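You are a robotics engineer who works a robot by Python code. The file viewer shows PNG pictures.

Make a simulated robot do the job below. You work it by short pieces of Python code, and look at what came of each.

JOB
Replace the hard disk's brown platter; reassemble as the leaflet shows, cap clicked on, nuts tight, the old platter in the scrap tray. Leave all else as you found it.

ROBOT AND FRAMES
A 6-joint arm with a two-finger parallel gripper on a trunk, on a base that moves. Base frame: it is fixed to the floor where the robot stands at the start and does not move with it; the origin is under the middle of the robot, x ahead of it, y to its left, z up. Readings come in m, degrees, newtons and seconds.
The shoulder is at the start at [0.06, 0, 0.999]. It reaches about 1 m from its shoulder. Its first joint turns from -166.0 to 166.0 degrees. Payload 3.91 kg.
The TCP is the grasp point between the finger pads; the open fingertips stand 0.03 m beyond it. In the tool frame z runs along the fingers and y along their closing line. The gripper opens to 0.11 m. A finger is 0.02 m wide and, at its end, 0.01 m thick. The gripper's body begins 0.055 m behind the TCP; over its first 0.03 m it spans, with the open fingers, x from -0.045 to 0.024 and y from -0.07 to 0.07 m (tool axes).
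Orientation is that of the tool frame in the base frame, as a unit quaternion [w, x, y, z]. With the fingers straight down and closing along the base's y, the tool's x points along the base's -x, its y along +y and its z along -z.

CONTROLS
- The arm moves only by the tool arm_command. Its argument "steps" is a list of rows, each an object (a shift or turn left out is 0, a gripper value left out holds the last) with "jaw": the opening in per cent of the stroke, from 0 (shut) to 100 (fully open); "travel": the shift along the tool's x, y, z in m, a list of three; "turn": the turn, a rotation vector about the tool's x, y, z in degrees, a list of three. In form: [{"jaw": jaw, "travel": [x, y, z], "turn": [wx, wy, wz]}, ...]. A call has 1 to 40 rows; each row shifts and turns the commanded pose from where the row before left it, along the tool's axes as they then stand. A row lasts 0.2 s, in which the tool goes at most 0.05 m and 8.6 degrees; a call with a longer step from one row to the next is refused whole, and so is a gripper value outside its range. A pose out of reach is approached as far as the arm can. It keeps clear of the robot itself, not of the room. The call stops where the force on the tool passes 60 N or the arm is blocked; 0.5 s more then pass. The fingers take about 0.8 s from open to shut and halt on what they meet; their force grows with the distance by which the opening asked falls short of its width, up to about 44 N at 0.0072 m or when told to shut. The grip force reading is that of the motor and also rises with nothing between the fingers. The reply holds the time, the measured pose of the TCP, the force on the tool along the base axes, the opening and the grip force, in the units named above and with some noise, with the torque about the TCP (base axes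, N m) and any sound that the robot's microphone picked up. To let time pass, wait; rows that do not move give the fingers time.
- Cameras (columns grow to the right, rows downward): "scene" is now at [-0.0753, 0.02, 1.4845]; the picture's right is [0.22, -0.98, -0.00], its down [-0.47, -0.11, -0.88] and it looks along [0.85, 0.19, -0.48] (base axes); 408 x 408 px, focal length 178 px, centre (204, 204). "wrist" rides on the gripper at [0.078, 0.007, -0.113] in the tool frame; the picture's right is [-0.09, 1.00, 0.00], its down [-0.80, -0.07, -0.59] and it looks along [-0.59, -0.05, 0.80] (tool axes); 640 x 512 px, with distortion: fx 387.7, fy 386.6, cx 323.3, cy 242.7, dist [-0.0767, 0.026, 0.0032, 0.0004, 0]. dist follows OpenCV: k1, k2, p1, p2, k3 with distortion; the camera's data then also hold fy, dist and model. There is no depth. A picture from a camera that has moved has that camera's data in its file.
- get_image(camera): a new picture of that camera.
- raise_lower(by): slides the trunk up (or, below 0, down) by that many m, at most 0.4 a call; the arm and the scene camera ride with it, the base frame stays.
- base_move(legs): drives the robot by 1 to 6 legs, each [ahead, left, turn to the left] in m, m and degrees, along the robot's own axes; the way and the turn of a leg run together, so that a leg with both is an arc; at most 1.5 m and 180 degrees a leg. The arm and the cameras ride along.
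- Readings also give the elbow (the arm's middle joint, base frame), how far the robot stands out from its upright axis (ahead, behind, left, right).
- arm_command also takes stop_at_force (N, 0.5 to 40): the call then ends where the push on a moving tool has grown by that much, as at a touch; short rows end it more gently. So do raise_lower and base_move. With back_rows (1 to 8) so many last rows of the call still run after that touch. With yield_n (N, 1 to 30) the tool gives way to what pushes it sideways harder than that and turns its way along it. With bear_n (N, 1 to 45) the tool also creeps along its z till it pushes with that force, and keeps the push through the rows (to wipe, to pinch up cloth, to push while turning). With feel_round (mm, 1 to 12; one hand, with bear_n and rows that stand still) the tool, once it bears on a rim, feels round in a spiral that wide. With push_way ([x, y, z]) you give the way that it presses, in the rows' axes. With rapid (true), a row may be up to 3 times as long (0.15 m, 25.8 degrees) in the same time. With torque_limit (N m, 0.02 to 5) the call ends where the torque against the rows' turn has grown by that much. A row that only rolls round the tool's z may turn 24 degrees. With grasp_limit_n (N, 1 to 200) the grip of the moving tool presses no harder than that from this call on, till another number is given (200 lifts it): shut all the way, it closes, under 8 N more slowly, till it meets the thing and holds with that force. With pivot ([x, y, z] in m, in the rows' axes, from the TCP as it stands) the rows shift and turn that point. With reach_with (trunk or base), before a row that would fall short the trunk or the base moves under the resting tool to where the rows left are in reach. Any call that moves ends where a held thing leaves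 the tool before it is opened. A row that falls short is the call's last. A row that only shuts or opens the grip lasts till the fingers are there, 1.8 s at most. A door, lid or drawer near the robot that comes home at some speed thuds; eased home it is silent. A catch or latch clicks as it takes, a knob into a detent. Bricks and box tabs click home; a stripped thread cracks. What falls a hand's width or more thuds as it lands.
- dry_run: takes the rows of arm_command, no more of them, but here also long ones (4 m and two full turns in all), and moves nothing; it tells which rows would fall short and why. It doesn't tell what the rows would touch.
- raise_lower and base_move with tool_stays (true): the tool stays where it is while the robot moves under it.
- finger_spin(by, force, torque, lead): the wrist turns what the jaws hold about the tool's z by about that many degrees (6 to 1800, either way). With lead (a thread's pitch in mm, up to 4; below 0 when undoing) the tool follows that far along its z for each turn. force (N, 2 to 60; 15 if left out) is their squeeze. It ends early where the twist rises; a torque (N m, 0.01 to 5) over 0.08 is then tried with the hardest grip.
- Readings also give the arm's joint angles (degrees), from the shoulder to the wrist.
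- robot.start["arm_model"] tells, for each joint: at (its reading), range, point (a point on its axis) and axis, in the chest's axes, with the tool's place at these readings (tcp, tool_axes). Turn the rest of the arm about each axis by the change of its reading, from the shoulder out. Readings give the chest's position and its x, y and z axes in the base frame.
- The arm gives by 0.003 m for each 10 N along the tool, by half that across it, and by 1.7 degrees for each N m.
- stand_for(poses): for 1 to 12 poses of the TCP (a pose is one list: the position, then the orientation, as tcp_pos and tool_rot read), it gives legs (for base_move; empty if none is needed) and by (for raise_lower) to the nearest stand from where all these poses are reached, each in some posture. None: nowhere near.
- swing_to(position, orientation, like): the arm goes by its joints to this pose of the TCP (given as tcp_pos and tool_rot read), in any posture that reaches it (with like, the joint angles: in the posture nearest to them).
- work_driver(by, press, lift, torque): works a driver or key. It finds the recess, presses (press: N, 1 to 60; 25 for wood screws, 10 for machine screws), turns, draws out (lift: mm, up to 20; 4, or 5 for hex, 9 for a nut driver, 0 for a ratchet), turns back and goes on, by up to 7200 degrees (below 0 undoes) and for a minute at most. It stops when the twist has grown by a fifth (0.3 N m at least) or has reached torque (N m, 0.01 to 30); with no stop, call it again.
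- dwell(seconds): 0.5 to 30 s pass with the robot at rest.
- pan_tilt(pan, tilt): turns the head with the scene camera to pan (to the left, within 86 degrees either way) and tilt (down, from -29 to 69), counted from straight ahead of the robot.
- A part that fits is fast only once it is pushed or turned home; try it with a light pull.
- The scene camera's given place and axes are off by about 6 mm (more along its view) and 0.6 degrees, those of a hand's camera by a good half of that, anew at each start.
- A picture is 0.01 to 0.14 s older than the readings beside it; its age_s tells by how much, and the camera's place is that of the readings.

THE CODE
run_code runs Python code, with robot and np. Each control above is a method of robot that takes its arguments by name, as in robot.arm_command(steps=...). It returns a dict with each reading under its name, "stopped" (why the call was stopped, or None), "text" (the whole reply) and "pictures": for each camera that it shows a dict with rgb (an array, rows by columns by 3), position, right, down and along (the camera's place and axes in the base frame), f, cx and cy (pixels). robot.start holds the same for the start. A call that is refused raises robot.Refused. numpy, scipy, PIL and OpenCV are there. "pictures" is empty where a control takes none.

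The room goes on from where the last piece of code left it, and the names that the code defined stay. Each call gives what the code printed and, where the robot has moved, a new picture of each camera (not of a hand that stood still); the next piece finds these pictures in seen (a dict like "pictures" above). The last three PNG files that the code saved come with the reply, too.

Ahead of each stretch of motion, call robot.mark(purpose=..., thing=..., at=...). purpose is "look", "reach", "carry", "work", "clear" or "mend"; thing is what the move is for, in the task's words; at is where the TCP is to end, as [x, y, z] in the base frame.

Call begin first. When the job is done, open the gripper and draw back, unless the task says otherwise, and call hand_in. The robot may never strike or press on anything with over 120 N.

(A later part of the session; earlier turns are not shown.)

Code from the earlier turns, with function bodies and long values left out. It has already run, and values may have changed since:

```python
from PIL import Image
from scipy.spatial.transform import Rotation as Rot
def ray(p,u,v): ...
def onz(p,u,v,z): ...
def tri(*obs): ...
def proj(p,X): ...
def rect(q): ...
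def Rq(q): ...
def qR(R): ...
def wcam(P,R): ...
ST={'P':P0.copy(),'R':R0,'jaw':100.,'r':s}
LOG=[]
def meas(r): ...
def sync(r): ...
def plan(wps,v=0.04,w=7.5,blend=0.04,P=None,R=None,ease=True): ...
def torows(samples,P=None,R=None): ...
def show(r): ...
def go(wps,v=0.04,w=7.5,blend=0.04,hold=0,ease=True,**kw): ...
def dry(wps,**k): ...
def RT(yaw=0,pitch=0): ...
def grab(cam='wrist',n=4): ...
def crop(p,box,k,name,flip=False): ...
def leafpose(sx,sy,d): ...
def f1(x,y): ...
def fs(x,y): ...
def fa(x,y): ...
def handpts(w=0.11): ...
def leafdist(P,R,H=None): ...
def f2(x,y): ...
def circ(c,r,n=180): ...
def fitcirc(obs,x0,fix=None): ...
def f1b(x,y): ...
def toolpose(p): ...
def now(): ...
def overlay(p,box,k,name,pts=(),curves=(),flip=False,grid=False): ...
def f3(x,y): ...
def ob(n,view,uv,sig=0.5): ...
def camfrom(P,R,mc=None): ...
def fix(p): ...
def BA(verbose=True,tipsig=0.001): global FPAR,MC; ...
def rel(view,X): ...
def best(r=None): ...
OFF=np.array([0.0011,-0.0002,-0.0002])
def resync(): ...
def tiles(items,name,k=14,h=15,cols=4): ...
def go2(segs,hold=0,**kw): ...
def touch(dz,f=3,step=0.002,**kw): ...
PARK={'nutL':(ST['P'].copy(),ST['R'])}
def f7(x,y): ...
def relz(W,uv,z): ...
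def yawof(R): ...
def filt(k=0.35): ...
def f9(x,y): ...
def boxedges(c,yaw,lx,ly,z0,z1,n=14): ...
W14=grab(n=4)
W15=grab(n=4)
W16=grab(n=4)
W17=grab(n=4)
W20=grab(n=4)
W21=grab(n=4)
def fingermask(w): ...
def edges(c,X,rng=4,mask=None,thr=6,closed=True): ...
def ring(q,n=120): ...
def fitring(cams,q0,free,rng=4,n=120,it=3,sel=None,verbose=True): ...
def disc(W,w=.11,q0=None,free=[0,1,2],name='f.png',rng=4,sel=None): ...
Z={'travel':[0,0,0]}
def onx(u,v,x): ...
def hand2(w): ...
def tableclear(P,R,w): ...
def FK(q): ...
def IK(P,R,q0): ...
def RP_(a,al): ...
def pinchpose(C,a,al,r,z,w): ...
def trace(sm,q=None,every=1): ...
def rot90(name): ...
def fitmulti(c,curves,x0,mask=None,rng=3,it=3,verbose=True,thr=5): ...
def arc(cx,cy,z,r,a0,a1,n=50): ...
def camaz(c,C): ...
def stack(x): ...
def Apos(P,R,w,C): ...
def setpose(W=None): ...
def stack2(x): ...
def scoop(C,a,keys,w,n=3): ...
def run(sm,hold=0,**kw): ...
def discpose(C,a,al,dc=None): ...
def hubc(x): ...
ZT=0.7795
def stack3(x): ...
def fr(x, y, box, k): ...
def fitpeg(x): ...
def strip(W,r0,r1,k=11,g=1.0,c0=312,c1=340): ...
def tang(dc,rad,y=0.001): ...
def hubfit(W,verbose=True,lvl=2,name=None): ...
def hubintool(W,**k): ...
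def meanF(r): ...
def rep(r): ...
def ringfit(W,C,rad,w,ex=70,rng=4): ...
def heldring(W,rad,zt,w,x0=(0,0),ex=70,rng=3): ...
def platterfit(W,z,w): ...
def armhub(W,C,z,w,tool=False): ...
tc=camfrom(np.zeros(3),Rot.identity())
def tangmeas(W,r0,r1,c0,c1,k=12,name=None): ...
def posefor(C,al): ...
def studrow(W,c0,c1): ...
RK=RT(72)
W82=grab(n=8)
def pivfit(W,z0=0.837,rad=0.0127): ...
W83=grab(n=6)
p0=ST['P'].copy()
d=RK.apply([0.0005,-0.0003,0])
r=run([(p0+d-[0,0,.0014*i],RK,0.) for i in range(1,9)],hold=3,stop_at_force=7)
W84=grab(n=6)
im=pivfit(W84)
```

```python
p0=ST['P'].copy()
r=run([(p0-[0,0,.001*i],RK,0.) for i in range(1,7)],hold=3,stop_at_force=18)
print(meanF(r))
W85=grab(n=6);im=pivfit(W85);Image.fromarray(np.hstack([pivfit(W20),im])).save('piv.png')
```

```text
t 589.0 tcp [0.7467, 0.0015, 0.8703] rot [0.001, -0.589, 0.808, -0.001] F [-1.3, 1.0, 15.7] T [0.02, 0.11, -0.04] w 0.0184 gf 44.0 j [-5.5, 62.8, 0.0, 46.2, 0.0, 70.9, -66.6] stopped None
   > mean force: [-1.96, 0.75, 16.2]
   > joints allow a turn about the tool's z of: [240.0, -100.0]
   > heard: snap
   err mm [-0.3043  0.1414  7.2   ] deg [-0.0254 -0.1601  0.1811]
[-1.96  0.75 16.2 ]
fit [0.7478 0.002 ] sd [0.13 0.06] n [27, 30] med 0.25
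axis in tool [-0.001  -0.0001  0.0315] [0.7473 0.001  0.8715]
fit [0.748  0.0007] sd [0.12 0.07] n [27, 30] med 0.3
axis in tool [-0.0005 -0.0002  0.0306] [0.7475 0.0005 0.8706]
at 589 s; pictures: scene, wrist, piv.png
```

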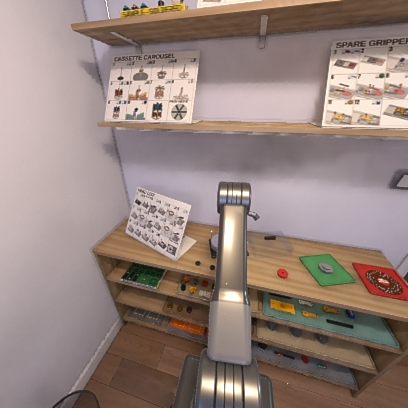

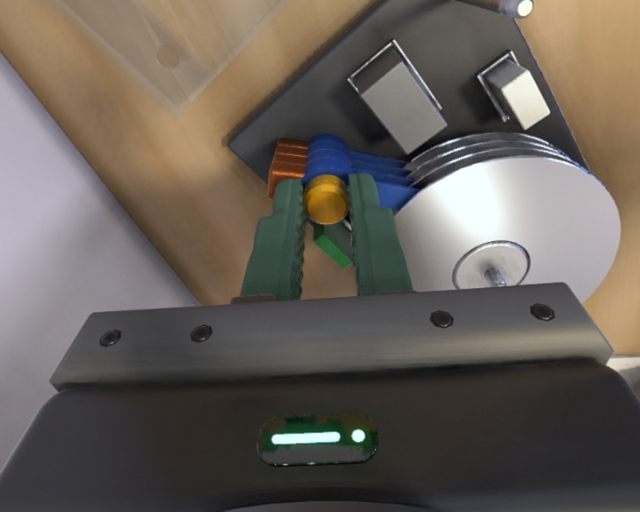

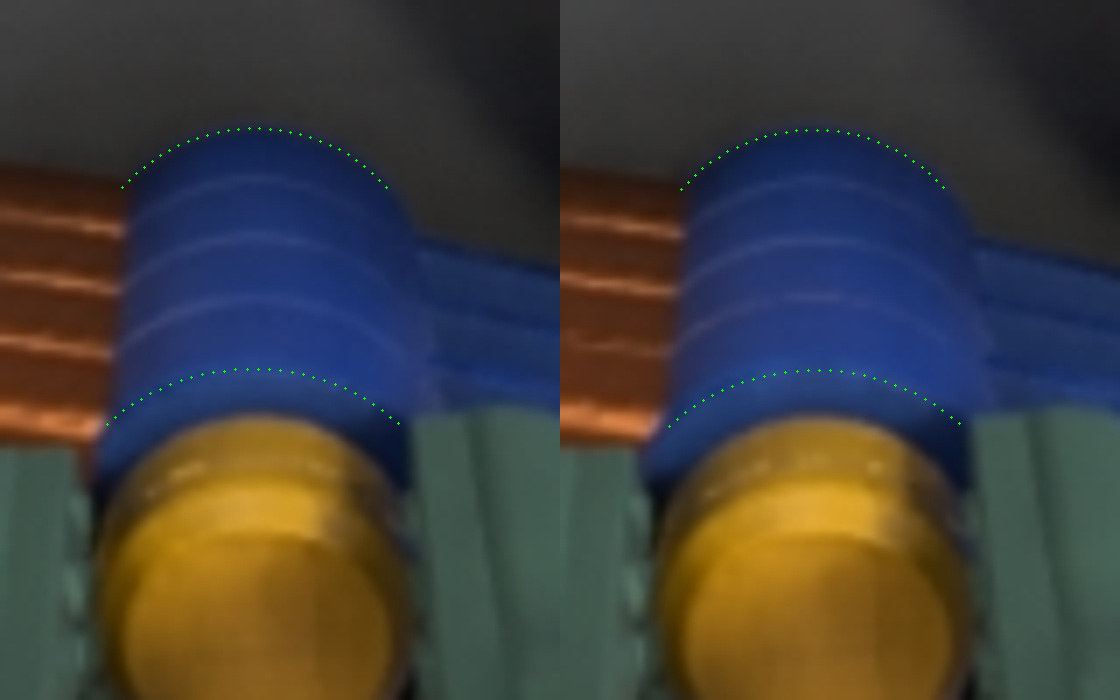

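```python
p0=ST['P'].copy()
r=run([(p0+[0,0,.0022*i],RK,0.) for i in range(1,4)],hold=3);F=meanF(r);print(F)
for k in range(3):
    if F[2]<-2.2: break
    r=run([(ST['P']+[0,0,min(0.0015,max(0.0007,(F[2]+3.2)*0.0003))],RK,0.)],hold=3);F=meanF(r);print(F)
W86=grab(n=6);im=pivfit(W86);Image.fromarray(np.hstack([pivfit(W20),im])).save('piv.png')
```

```text
t 590.3 tcp [0.7467, 0.0015, 0.8703] rot [0.0, -0.589, 0.808, -0.001] F [0.0, 1.1, 5.0] T [-0.01, 0.04, -0.01] w 0.0184 gf 43.6 j [-5.6, 62.6, 0.0, 46.4, 0.0, 70.9, -66.6] stopped None
   > mean force: [-0.33, 0.22, 4.78]
   > joints allow a turn about the tool's z of: [240.0, -100.0]
   err mm [-0.3043  0.1414  0.6   ] deg [-0.0927 -0.0674  0.1811]
[-0.33  0.22  4.78]
t 591.2 tcp [0.7467, 0.0015, 0.8703] rot [0.0, -0.589, 0.808, -0.001] F [0.5, 0.4, 0.0] T [0.01, 0.01, 0.03] w 0.0184 gf 43.8 j [-5.6, 62.5, 0.0, 46.5, 0.0, 70.9, -66.6] stopped None
   > mean force: [0.3, 0.19, 0.24]
   > joints allow a turn about the tool's z of: [240.0, -100.0]
   err mm [-0.3043  0.1414 -0.9   ] deg [-0.0927 -0.0674  0.1811]
[0.3  0.19 0.24]
t 592.1 tcp [0.7467, 0.0015, 0.8703] rot [0.0, -0.589, 0.808, -0.001] F [1.4, 1.1, -3.6] T [0.01, 0.02, 0.03] w 0.0184 gf 44.1 j [-5.6, 62.4, 0.0, 46.6, 0.0, 70.8, -66.6] stopped None
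   > mean force: [0.62, 0.48, -3.1]
   > joints allow a turn about the tool's z of: [240.0, -100.0]
   err mm [-0.3043  0.1414 -1.932 ] deg [-0.0927 -0.0674  0.1811]
[ 0.62  0.48 -3.1 ]
fit [0.7478 0.002 ] sd [0.12 0.08] n [27, 30] med 0.25
axis in tool [-0.001  -0.0001  0.0315] [0.7474 0.001  0.8714]
fit [0.748  0.0007] sd [0.12 0.07] n [27, 30] med 0.3
axis in tool [-0.0005 -0.0002  0.0306] [0.7475 0.0005 0.8706]
at 592 s; pictures: scene, wrist, piv.png
```

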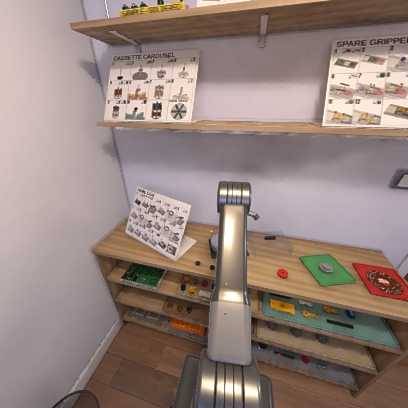

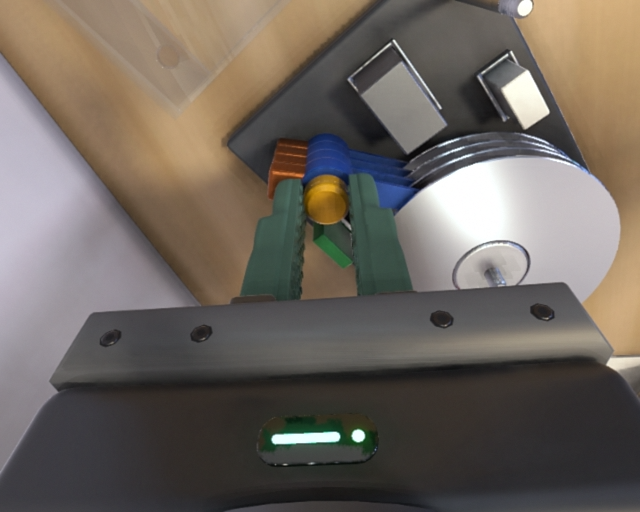

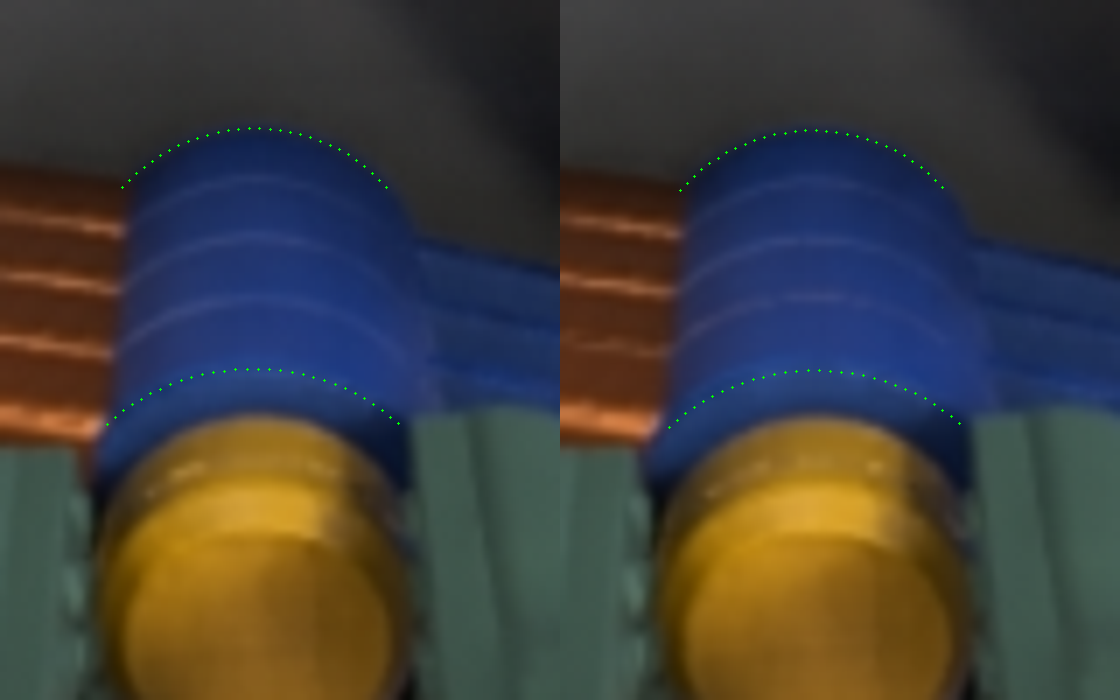

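```python
robot.mark(purpose='clear',thing='yellow cap',at=[0.7475,0.001,0.92])
r=robot.arm_command(steps=[{'jaw':27}],grasp_limit_n=200);ST['jaw']=27.;ST['r']=r;show(r)
RN=RT(70);NP=PARK['red'][2].copy()
robot.mark(purpose='reach',thing='red clamp nut',at=[float(x) for x in NP])
hp=np.array([NP[0],NP[1],0])+OFF*0.5
r=go([(ST['P']+[0,0,0.06],RK,27),(hp+[0,0,0.925],RN,56),(hp+[0,0,0.846],RN,56)],blend=[0.03,0.06],hold=1)
W87=grab(n=6);c=fix(W87);Pc,Rc=toolpose(W87);print(Pc,best()[0])
q,c=ringfit(W87,[NP[0],NP[1],ZT+.012],.0247,.0616)
overlay(W87,(260,90,400,230),7,'f.png',proj(c,[q[:3]]),curves=[proj(c,ring(q,90))])
```

```text
t 592.9 tcp [0.7483, 0.0023, 0.8721] rot [0.0, -0.589, 0.808, -0.001] F [-0.6, -0.3, 0.6] T [0.01, 0.03, -0.05] w 0.0298 gf 0.0 j [-5.6, 62.4, 0.0, 46.4, 0.0, 71.1, -66.6] stopped None
   > mean force: [0.03, 0.36, -1.46]
   > joints allow a turn about the tool's z of: [240.0, -100.0]
t 596.2 tcp [0.5753, -0.2253, 0.8443] rot [0.0, -0.574, 0.819, -0.001] F [-0.6, -0.3, 0.1] T [-0.01, 0.0, -0.02] w 0.0609 gf 0.1 j [17.1, 50.7, 0.0, 76.8, 0.0, 52.3, -87.2] stopped None
   > joints allow a turn about the tool's z of: [260.0, -80.0]
   err mm [ 1.8507 -0.6133 -1.6   ] deg [-0.0939 -0.0657  0.0497]
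[ 0.5743 -0.2262  0.8438] [ 0.5748 -0.2257  0.844 ]
ring [ 0.5747 -0.2248  0.7915  0.0245] n 73 med 0.37
at 596 s; pictures: scene, wrist, f.png
```

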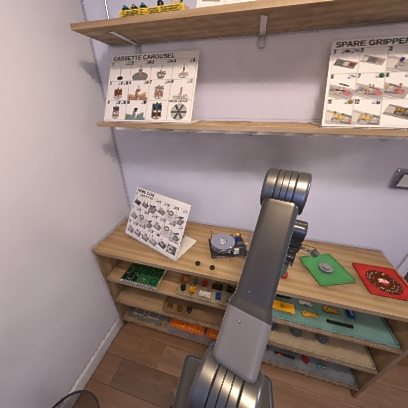

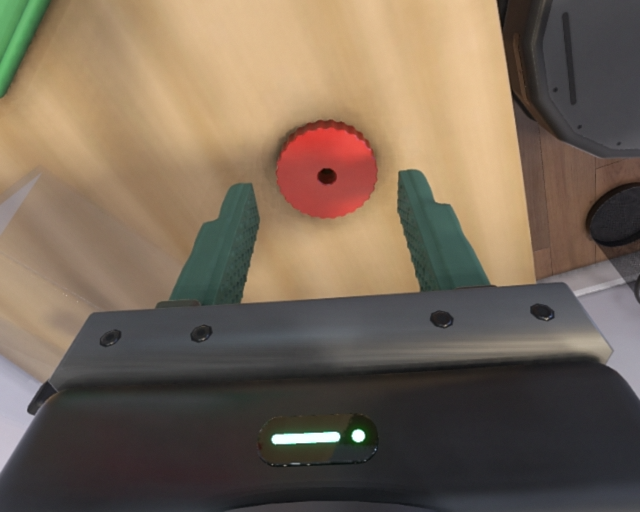

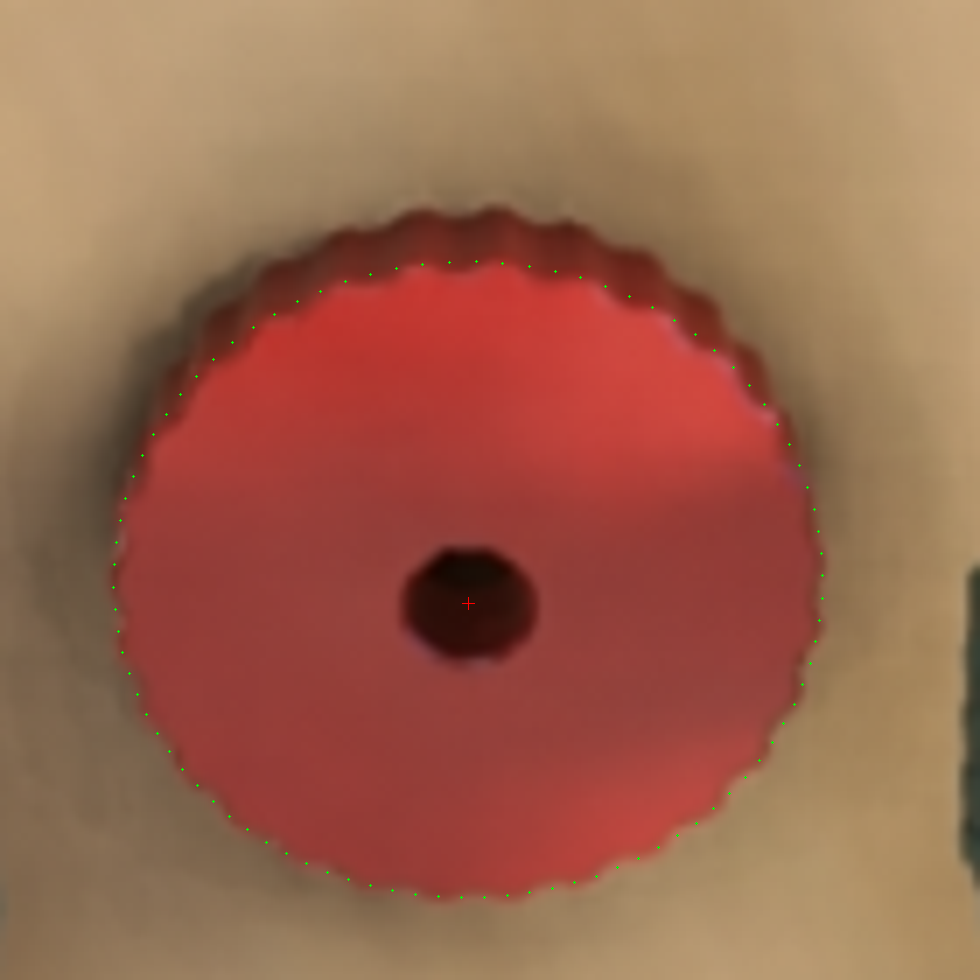

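```python
X=onz(c,260+469/7-.5,90+605/7-.5,ZT+.012);X=(X+q[:3])/2;d=X-Pc;print(X,d)
setpose();G=ST['P']+d+[0,0,0.0222];print(G)
r=go([(ST['P']+[d[0],d[1],-0.014],RN),(G,RN)],v=0.015,blend=0.006,hold=1)
W88=grab(n=6);print(toolpose(W88)[0],best()[0])
q,tcc=heldring(W88,.0245,.0222,.0616)
A=overlay(W14,(260,140,400,270),5.5,None,proj(tc,[[0,0,0.0222]]));B=overlay(W88,(260,140,400,270),5.5,None,proj(tc,[[0,0,0.0222]]),[proj(tc,circ([0,0,.0222],.0245,80))])
Image.fromarray(np.hstack([A,B])).save('b.png')
```

```text
[ 0.5747 -0.2248  0.7915] [ 0.0004  0.0014 -0.0523]
[ 0.5752 -0.2243  0.814 ]
t 597.2 tcp [0.5742, -0.2239, 0.8139] rot [0.0, -0.574, 0.819, 0.0] F [0.5, -0.3, 0.4] T [-0.01, -0.03, 0.01] w 0.0609 gf 0.0 j [16.8, 53.6, 0.0, 77.3, 0.0, 49.0, -86.9] stopped None
   > joints allow a turn about the tool's z of: [260.0, -80.0]
   err mm [-1.0325  0.4374 -0.0706] deg [0.     0.     0.0497]
[ 0.5753 -0.2242  0.814 ] [ 0.5747 -0.224   0.8139]
ring [ 0.0017 -0.0003  0.0222  0.0245] n 73 med 0.64
at 597 s; pictures: scene, wrist, b.png
```

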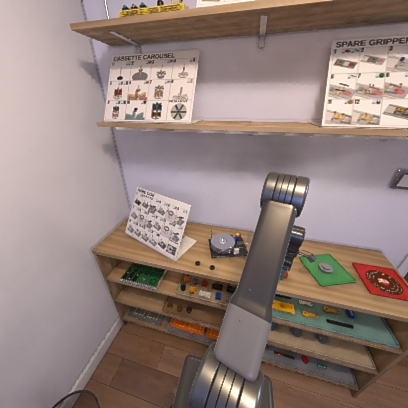

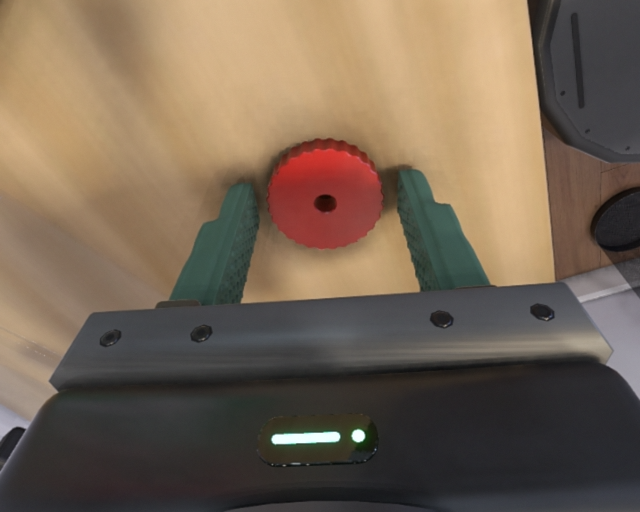

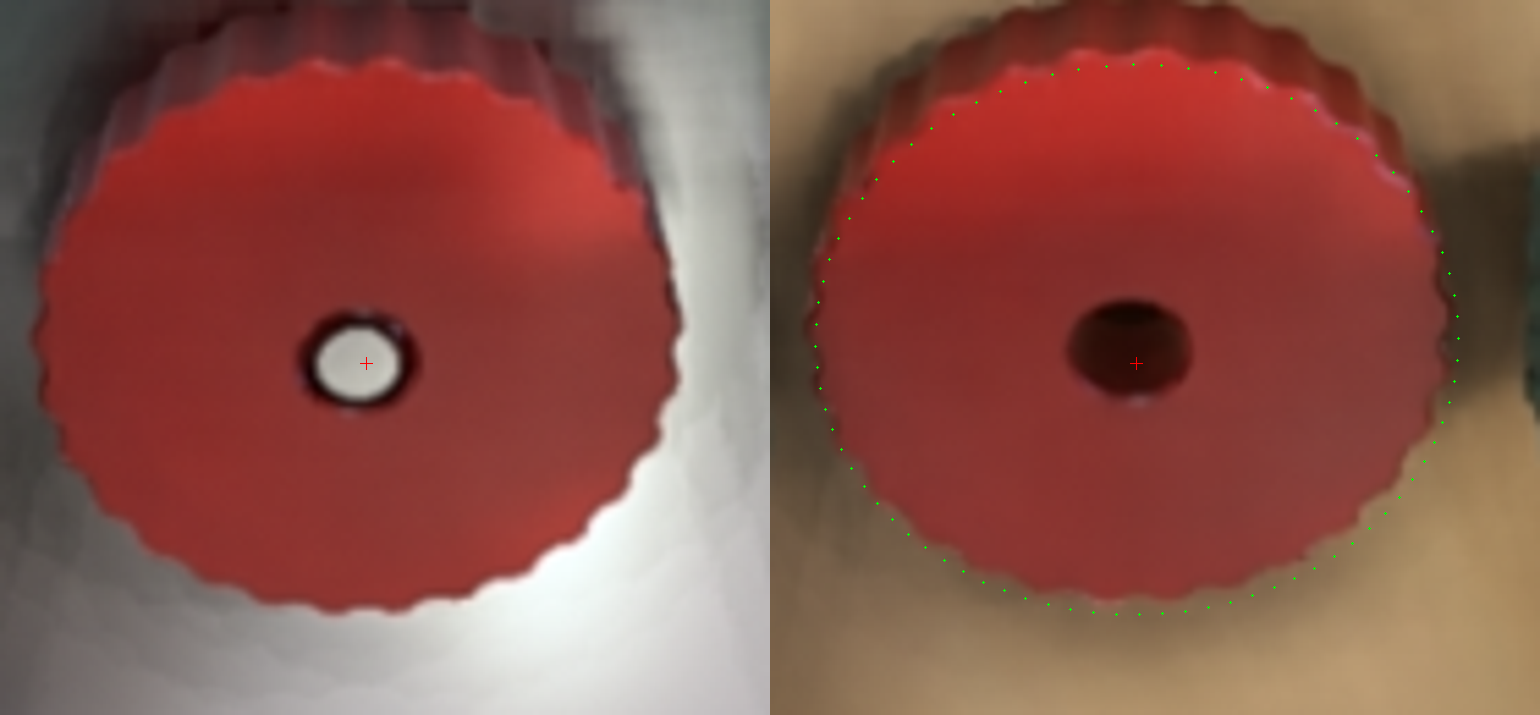

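```python
def nutfit(W,rad,w,z0=0.0222,ex=0):
    t=camfrom(np.zeros(3),Rot.identity());t['rgb']=W['rgb']
    q,E=fitring([(t,fingermask(w))],[0,0,z0,rad],[0,1,2],rng=4,n=240,sel=lambda a:abs((a+180)%360-180)>=ex,verbose=False);return q
for n,W,w in(('W14',W14,.06),('W16',W16,.049),('W17',W17,.049),('W88',W88,.061)):
    print(n,nutfit(W,.0245,w,ex=0),nutfit(W,.0245,w,ex=75),toolpose(W)[0])
print('W87',nutfit(W87,.0245,.061,z0=.0523),nutfit(W87,.0245,.061,z0=.0523,ex=75))
Image.fromarray(np.hstack([overlay(W,(260,130,400,270),5.5,None,proj(tc,[[0,0,0.0222]]),[proj(tc,circ([0,0,.0222],.0245,80))]) for W in (W16,W17)])).save('b.png')
```

```text
W14 [ 0.0005 -0.0006  0.0222  0.0245] [ 0.0009 -0.0007  0.0217  0.0245] [0.6863 0.0777 0.8722]
W16 [-0.0002 -0.      0.0236  0.0245] [-0.0003 -0.      0.0237  0.0245] [0.6865 0.0784 0.8821]
W17 [0.     0.     0.0232 0.0245] [0.001  0.0001 0.022  0.0245] [ 0.5732 -0.2246  0.8139]
W88 [ 0.0001 -0.0005  0.0244  0.0245] [-0.0011 -0.0006  0.0256  0.0245] [ 0.5753 -0.2242  0.814 ]
W87 [-0.0019  0.0002  0.0529  0.0245] [-0.0011  0.0002  0.0519  0.0245]
at 597 s; pictures: b.png
```

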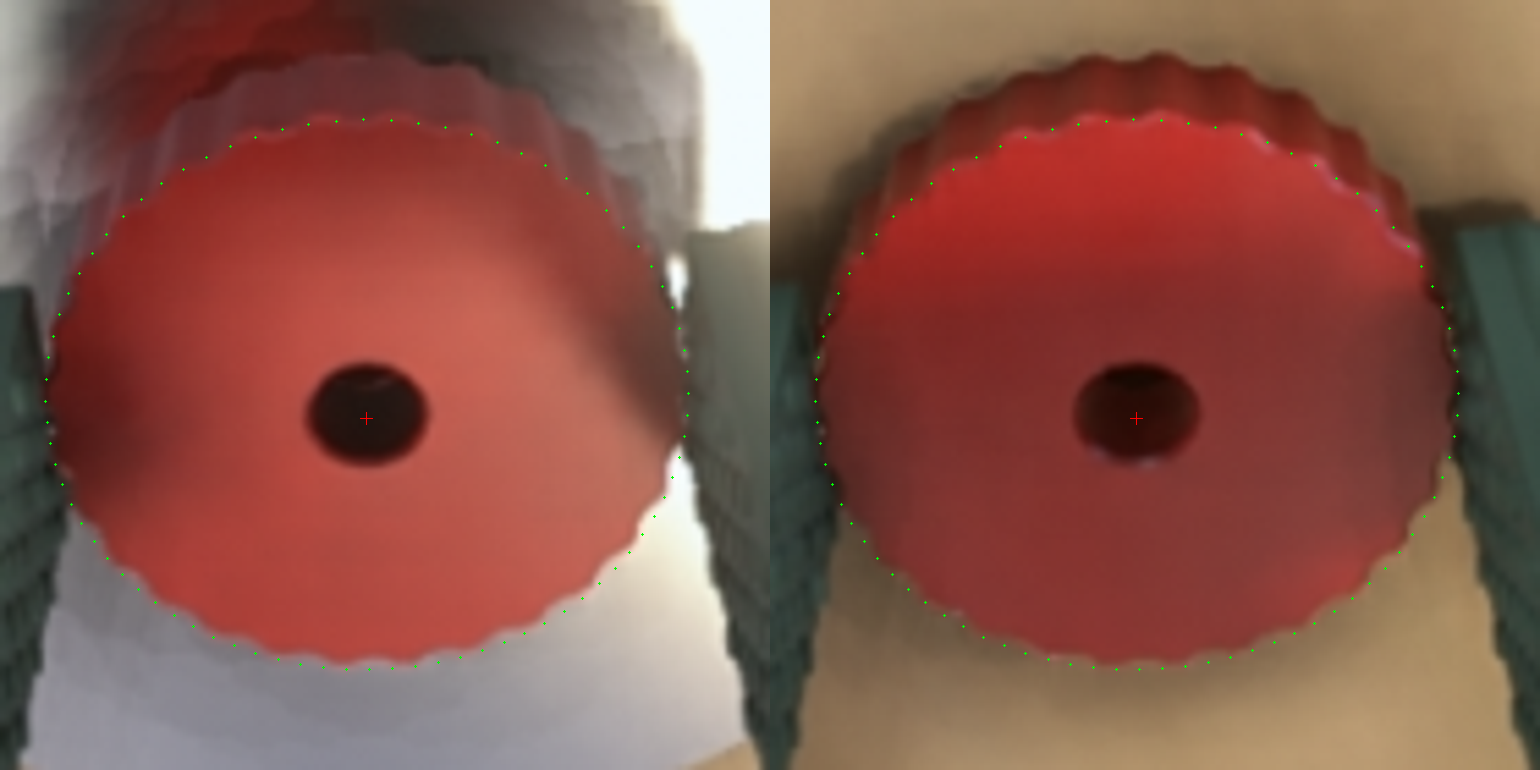

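```python
print([(y,round(float(leafdist(np.array([0.6868,0.0785,0.88]),RT(y))),3)) for y in range(-150,181,30)])
robot.mark(purpose='carry',thing='red clamp nut',at=[0.6868,0.0785,0.882])
r=run([(ST['P']+RN.apply([0.0004,-0.0005,0.0006]),RN,52.)])
r=robot.arm_command(steps=[{'jaw':0},Z],grasp_limit_n=25);ST['jaw']=0.;show(r);ST['r']=r
setpose();p0=ST['P'].copy();SV=np.array([0.6866,0.0784,0])+OFF*0.5;RN2=RT(85)
r=go2([([(p0+[0,0,0.11],RN),(SV+[0,0,0.925],RN2),(SV+[0,0,0.903],RN2)],dict(blend=[0.06,0.02])),([(SV+[0,0,0.891],RN2)],dict(v=0.007,ease=False))],hold=2)
W89=grab(n=8);Pc,Rc=toolpose(W89);print(Pc,best()[0],np.degrees((Rc*RN2.inv()).as_rotvec()))
print(nutfit(W89,.0245,.049))
def axfit(W,w):
    q,Pc,Rc=platterfit(W,0.837,w);t=Rc.inv().apply(np.array([q[0],q[1],q[2]+.012])-Pc);print('stud top in tool',t,'yaw',yawof(Rc));return q,t
for W in (W14,W15,W16,W89): q,t=axfit(W,.049 if W is not W14 else .06)
c=fix(W89);overlay(W89,(140,0,520,300),3.6,'f.png',curves=[proj(c,ring(q,180))])
```

```text
[(-150, 0.09), (-120, 0.082), (-90, 0.073), (-60, 0.07), (-30, 0.09), (0, 0.103), (30, 0.088), (60, 0.098), (90, 0.123), (120, 0.103), (150, 0.087), (180, 0.103)]
t 598.1 tcp [0.5748, -0.2243, 0.8138] rot [0.0, -0.574, 0.819, 0.001] F [-0.3, -0.2, 0.4] T [-0.01, -0.02, 0.0] w 0.0568 gf 0.0 j [16.9, 53.7, 0.0, 77.2, 0.1, 49.1, -87.1] stopped None
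   > joints allow a turn about the tool's z of: [260.0, -80.0]
   err mm [-0.7655  0.5843  0.4294] deg [0.0939 0.0657 0.0497]
t 599.5 tcp [0.575, -0.2246, 0.8138] rot [0.0, -0.574, 0.819, 0.002] F [-0.3, -0.1, 0.1] T [0.0, 0.0, -0.01] w 0.0488 gf 22.3 j [16.9, 53.8, 0.0, 77.0, 0.2, 49.4, -87.2] stopped None
   > mean force: [0.07, -0.09, 0.02]
   > joints allow a turn about the tool's z of: [260.0, -80.0]
t 603.4 tcp [0.6889, 0.0799, 0.8923] rot [0.0, -0.674, 0.738, 0.0] F [-0.5, -0.2, -1.2] T [0.03, 0.0, -0.01] w 0.0488 gf 21.8 j [-13.1, 54.3, 0.0, 59.9, -0.1, 65.8, -71.7] stopped None
   > mean force: [0.16, -0.01, -0.63]
   > joints allow a turn about the tool's z of: [240.0, -100.0]
   err mm [1.75 1.6  1.4 ] deg [ 0.      0.     -0.1904]
[0.689  0.0768 0.8918] [0.6889 0.0784 0.8921] [-0.082  -0.0511 -0.0485]
[-0.0002 -0.      0.023   0.0245]
ring [0.6871 0.0783 0.8363 0.065 ] n 51 med 0.24
stud top in tool [-0.0004 -0.0009  0.0239] yaw 99.84783240564767
ring [0.6873 0.0775 0.8357 0.065 ] n 60 med 0.12
stud top in tool [-0.0004  0.0002  0.0273] yaw 160.2749600538024
ring [0.6856 0.0791 0.8352 0.065 ] n 63 med 0.08
stud top in tool [-0.0011 -0.0005  0.035 ] yaw 160.0120014674464
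ring [0.6876 0.0768 0.8364 0.065 ] n 63 med 0.14
stud top in tool [0.0001 0.0015 0.0434] yaw 84.95143047447013
at 603 s; pictures: scene, wrist, f.png
```

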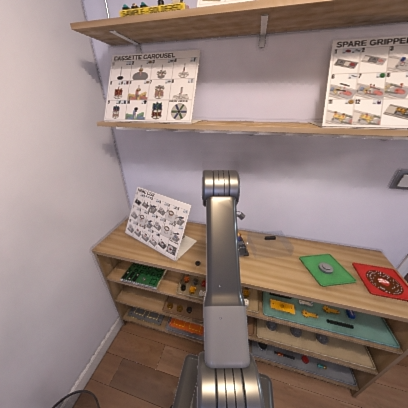

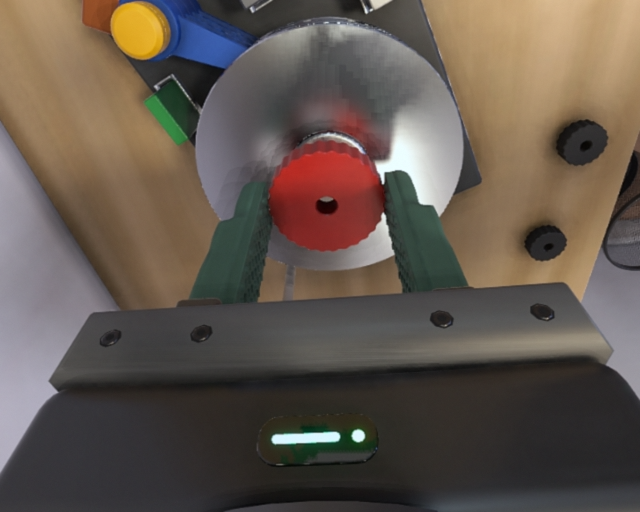

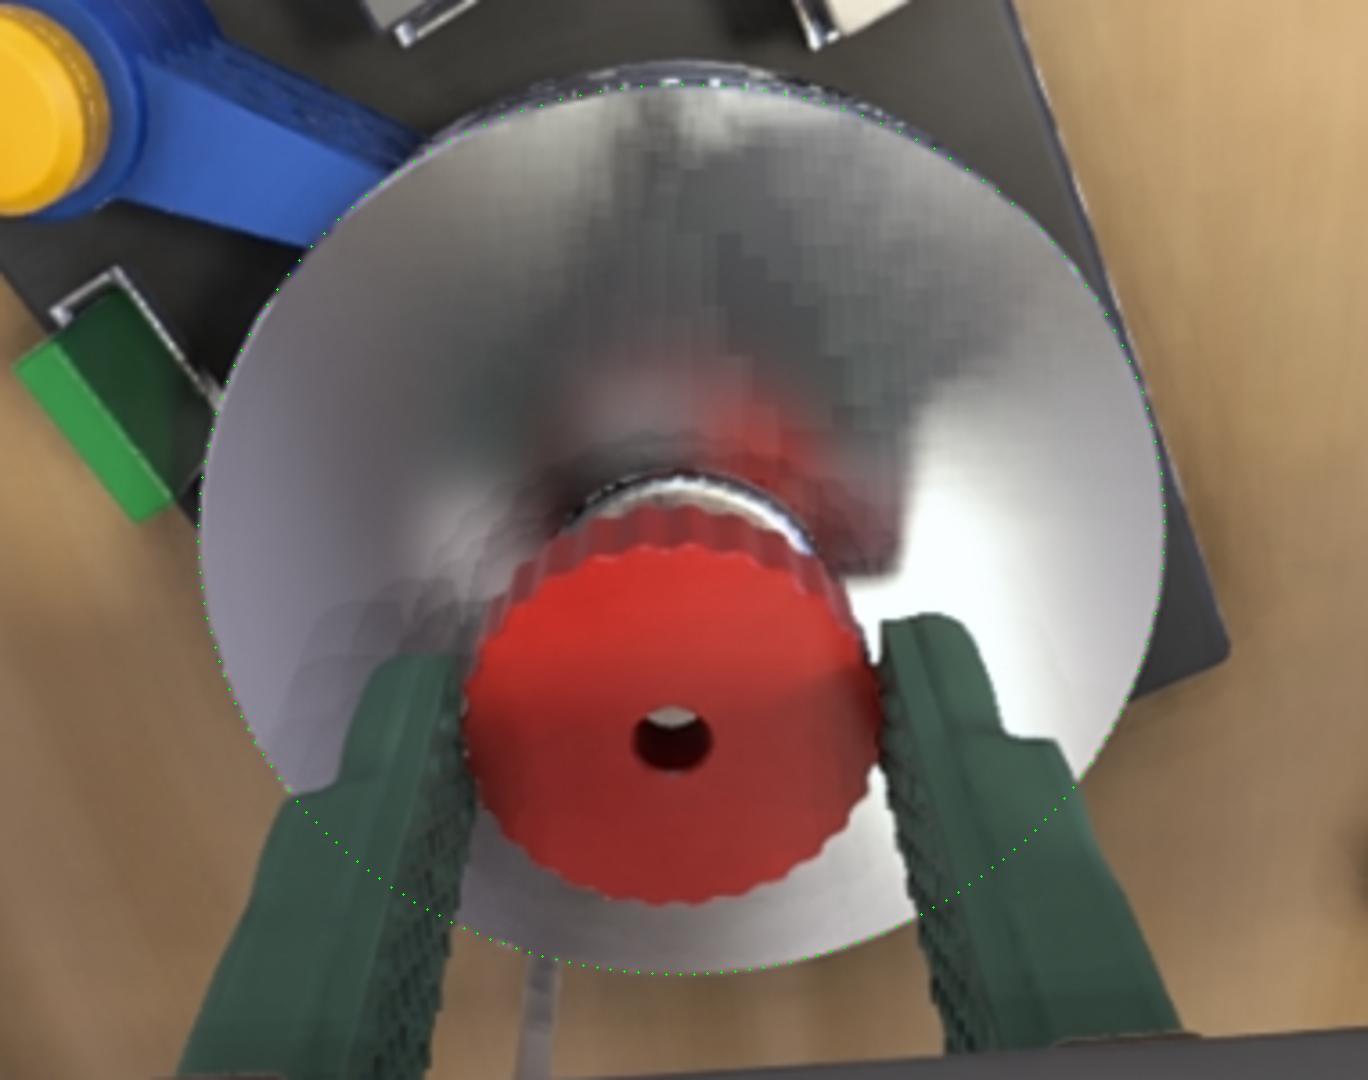

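```python
setpose();p0=ST['P'].copy();d=RN2.apply([0.0006,0.0015,0])
r=run([(p0+d*.6-[0,0,.003],RN2,0.),(p0+d-[0,0,.006],RN2,0.)],hold=1)
W90=grab(n=8);q,t=axfit(W90,.049);print(toolpose(W90)[0],best()[0])
```

```text
t 604.1 tcp [0.6865, 0.0779, 0.8852] rot [0.0, -0.674, 0.738, 0.0] F [0.7, -0.2, -0.7] T [-0.02, -0.02, -0.01] w 0.0488 gf 22.3 j [-13.1, 54.5, 0.0, 60.6, -0.1, 64.9, -71.7] stopped None
   > joints allow a turn about the tool's z of: [240.0, -100.0]
   err mm [-0.8901 -0.0055 -0.8506] deg [ 0.      0.     -0.1904]
ring [0.6861 0.0775 0.8361 0.065 ] n 63 med 0.13
stud top in tool [-0.0006 -0.0005  0.0377] yaw 84.89195946437519
[0.6856 0.077  0.8858] [0.686  0.0775 0.8855]
at 604 s; pictures: scene, wrist
```

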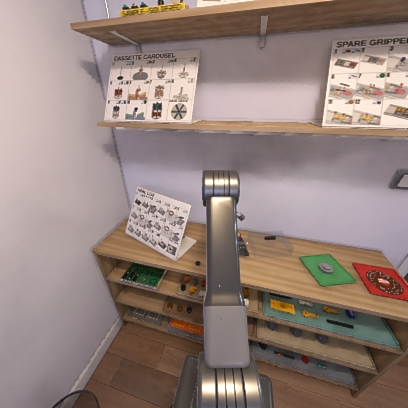

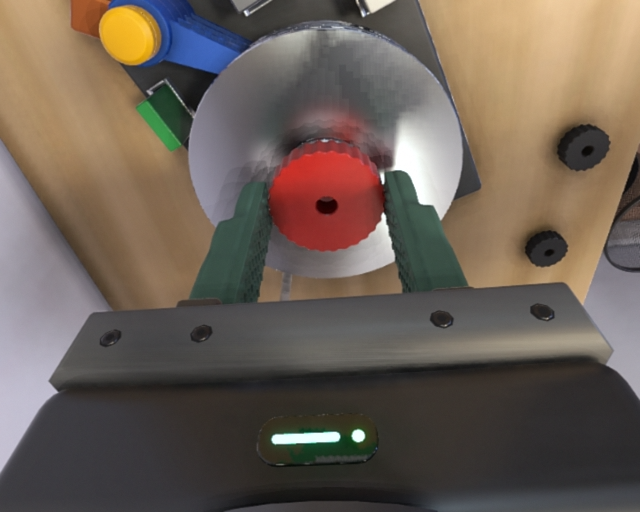

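```python
p0=ST['P'].copy()+RN2.apply([0,-0.0002,0])
r=run([(p0-[0,0,.0012*i],RN2,0.) for i in range(1,10)],hold=3,stop_at_force=3)
print(meanF(r))
W91=grab(n=8);q,t=axfit(W91,.049);print(toolpose(W91)[0],best()[0],nutfit(W91,.0245,.049))
```

```text
t 605.2 tcp [0.6878, 0.0788, 0.8845] rot [0.0, -0.674, 0.738, 0.0] F [0.1, -0.2, -0.4] T [0.0, 0.0, -0.04] w 0.0488 gf 21.6 j [-13.1, 54.7, 0.0, 60.4, -0.1, 64.8, -71.8] stopped stopped in row 3: the force on the tool changed by as much as was asked; the commanded pose now lies on the row's line, as far along as the tool got
   > joints allow a turn about the tool's z of: [240.0, -100.0]
   > stopped in row 3: the force on the tool changed by as much as was asked; the commanded pose now lies on the row's line, as far along as the tool got
   err mm [0.2106 0.9119 9.2494] deg [ 0.      0.     -0.1904]
[ 0.1 -0.2 -0.4]
ring [0.6864 0.0785 0.836  0.065 ] n 62 med 0.2
stud top in tool [-0.0006  0.0005  0.0358] yaw 84.85765698695721
[0.6868 0.078  0.8838] [0.6873 0.0784 0.8842] [-0.0004 -0.      0.0232  0.0245]
at 605 s; pictures: scene, wrist
```

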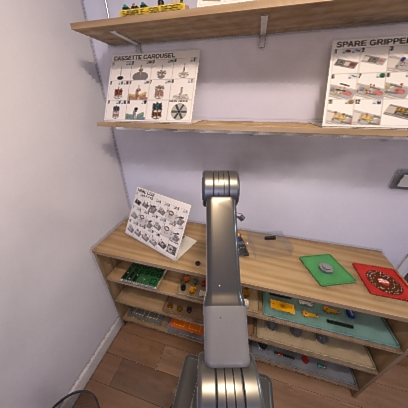

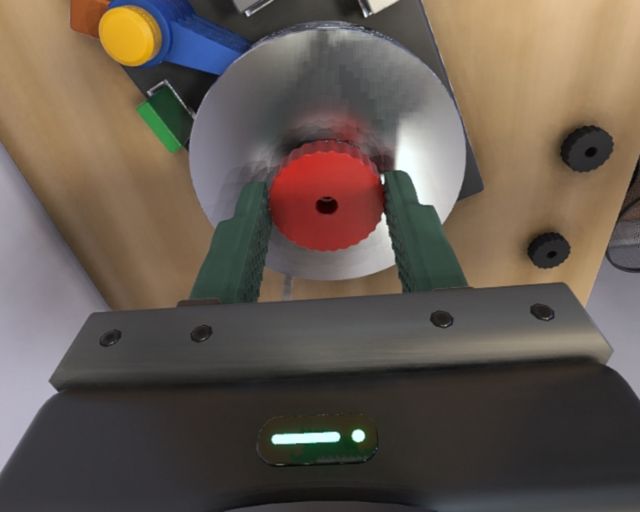

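```python
robot.mark(purpose='work',thing='red clamp nut',at=[0.6868,0.0785,0.872])
rows=[{'travel':[0,0.0006,0.0004]}]+[{'turn':[0,0,15]} for _ in range(12)]+[Z,Z]
r=robot.arm_command(steps=rows,bear_n=4,torque_limit=0.3);show(r);ST['r']=r;LOG.append(r);setpose()
W92=grab(n=8);q,t=axfit(W92,.049);print(toolpose(W92)[0],best()[0],nutfit(W92,.0245,.049))
```

```text
t 608.4 tcp [0.6858, 0.0791, 0.8757] rot [-0.001, 0.737, 0.676, 0.001] F [-0.7, 4.8, 4.3] T [0.08, 0.0, -0.02] w 0.0488 gf 21.6 j [-13.0, 55.2, 0.0, 60.7, 0.3, 64.0, 108.1] stopped None
   > mean force: [-0.95, 2.97, 2.81]
   > joints allow a turn about the tool's z of: [60.0, -280.0]
ring [0.6859 0.0787 0.8362 0.065 ] n 64 med 0.1
stud top in tool [-0.0015  0.0001  0.0293] yaw -95.1076837499001
[0.6859 0.08   0.8775] [0.6859 0.0795 0.8766] [-0.0009 -0.0002  0.024   0.0245]
at 608 s; pictures: scene, wrist
```

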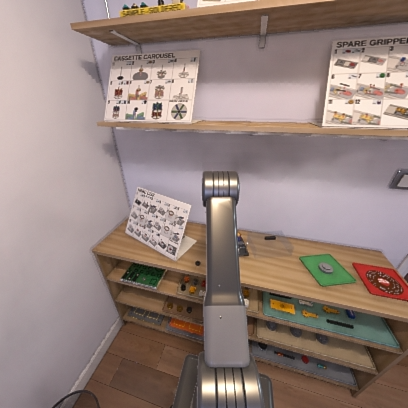

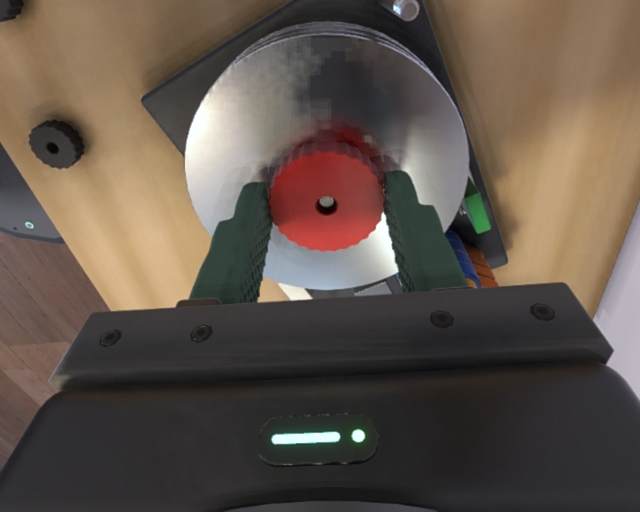

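```python
r=robot.arm_command(steps=[{'travel':[float(x) for x in ST['R'].inv().apply([-0.0001,0.0005,0.0004])]}]);show(r);ST['r']=r
r=robot.finger_spin(by=1800,force=20,torque=0.6,lead=1.25)
show(r);ST['r']=r;LOG.append(r);setpose()
W93=grab(n=8);q,t=axfit(W93,.057);print(toolpose(W93)[0],best()[0],nutfit(W93,.0245,.057))
overlay(W93,(250,125,405,275),6,'f.png',proj(tc,[[0,0,0.0222]]))
```

```text
t 608.7 tcp [0.6858, 0.0792, 0.8757] rot [-0.001, 0.737, 0.676, 0.001] F [-1.0, 2.7, 4.7] T [0.04, -0.04, -0.01] w 0.0488 gf 21.5 j [-13.1, 55.2, 0.0, 60.7, 0.2, 64.0, 108.1] stopped None
   > joints allow a turn about the tool's z of: [60.0, -280.0]
t 669.3 tcp [0.6856, 0.0797, 0.8753] rot [0.0, 0.926, 0.377, 0.005] F [0.0, 0.3, 0.3] T [-0.01, 0.0, 0.0] w 0.0742 gf 0.1 j [-13.2, 55.1, 0.0, 61.3, 0.0, 62.9, 148.8] stopped None
   > mean force: [-0.08, 0.01, -0.31]
   > fingers rolled: 940.0
   > strokes: 6
ring [0.6858 0.0788 0.8358 0.065 ] n 54 med 0.09
stud top in tool [-0.0013  0.0005  0.0272] yaw -135.5517687304327
[0.6861 0.08   0.875 ] [0.6858 0.0798 0.8751] [0.0001 0.0003 0.0236 0.0245]
at 669 s; pictures: scene, wrist, f.png
```

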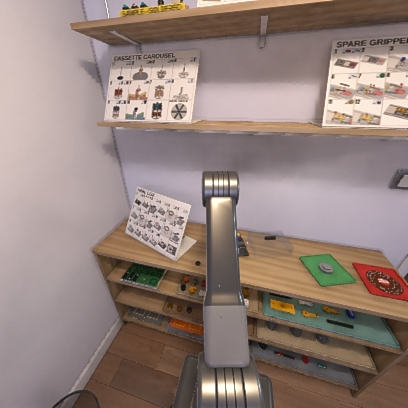

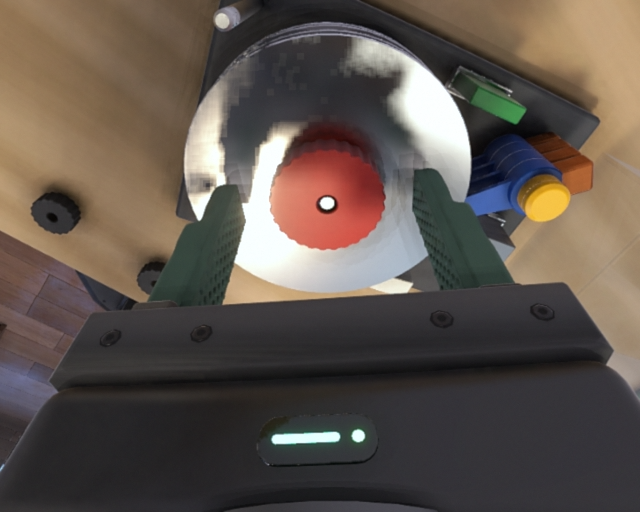

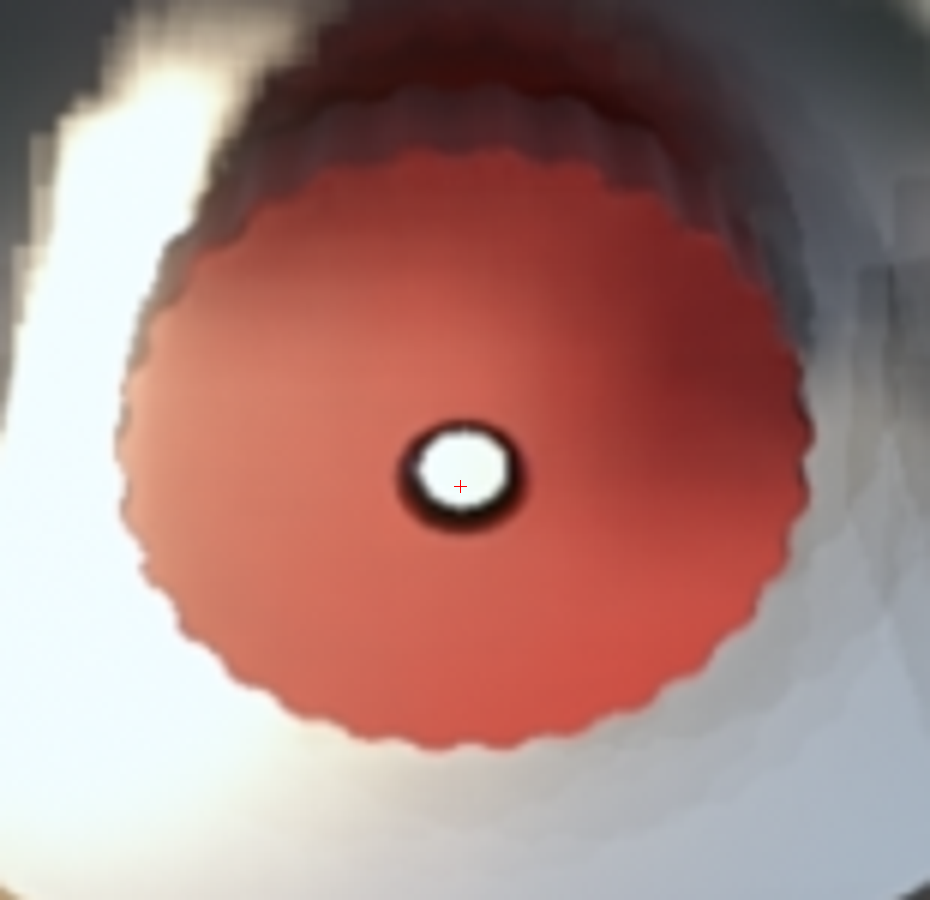

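```python
r=robot.finger_spin(by=1080,force=20,torque=0.6,lead=1.25)
show(r);ST['r']=r;LOG.append(r);setpose()
W94=grab(n=8);q,t=axfit(W94,r['gripper_width']);print(toolpose(W94)[0],best()[0],nutfit(W94,.0245,r['gripper_width']))
Image.fromarray(np.hstack([overlay(W,(250,125,405,275),5,None,proj(tc,[[0,0,0.0222]])) for W in(W14,W94)])).save('f.png')
```

```text
t 728.7 tcp [0.685, 0.0801, 0.8739] rot [0.008, 0.378, 0.926, 0.0] F [0.0, 1.3, 0.7] T [0.02, -0.02, 0.01] w 0.0746 gf 0.0 j [-13.3, 55.0, 0.0, 61.8, -0.4, 62.3, 58.0] stopped the twist at the wrist rose to the torque asked for
   > mean force: [0.24, 0.13, -0.15]
   > fingers rolled: 621.0
   > strokes: 6
   > stopped: the twist at the wrist rose to the torque asked for
ring [0.6855 0.0793 0.8359 0.065 ] n 56 med 0.17
stud top in tool [-0.0009 -0.0005  0.0255] yaw -44.52777313826159
[0.6849 0.0803 0.8733] [0.685  0.0802 0.8736] [-0.0002 -0.0004  0.0251  0.0245]
at 729 s; pictures: scene, wrist, f.png
```

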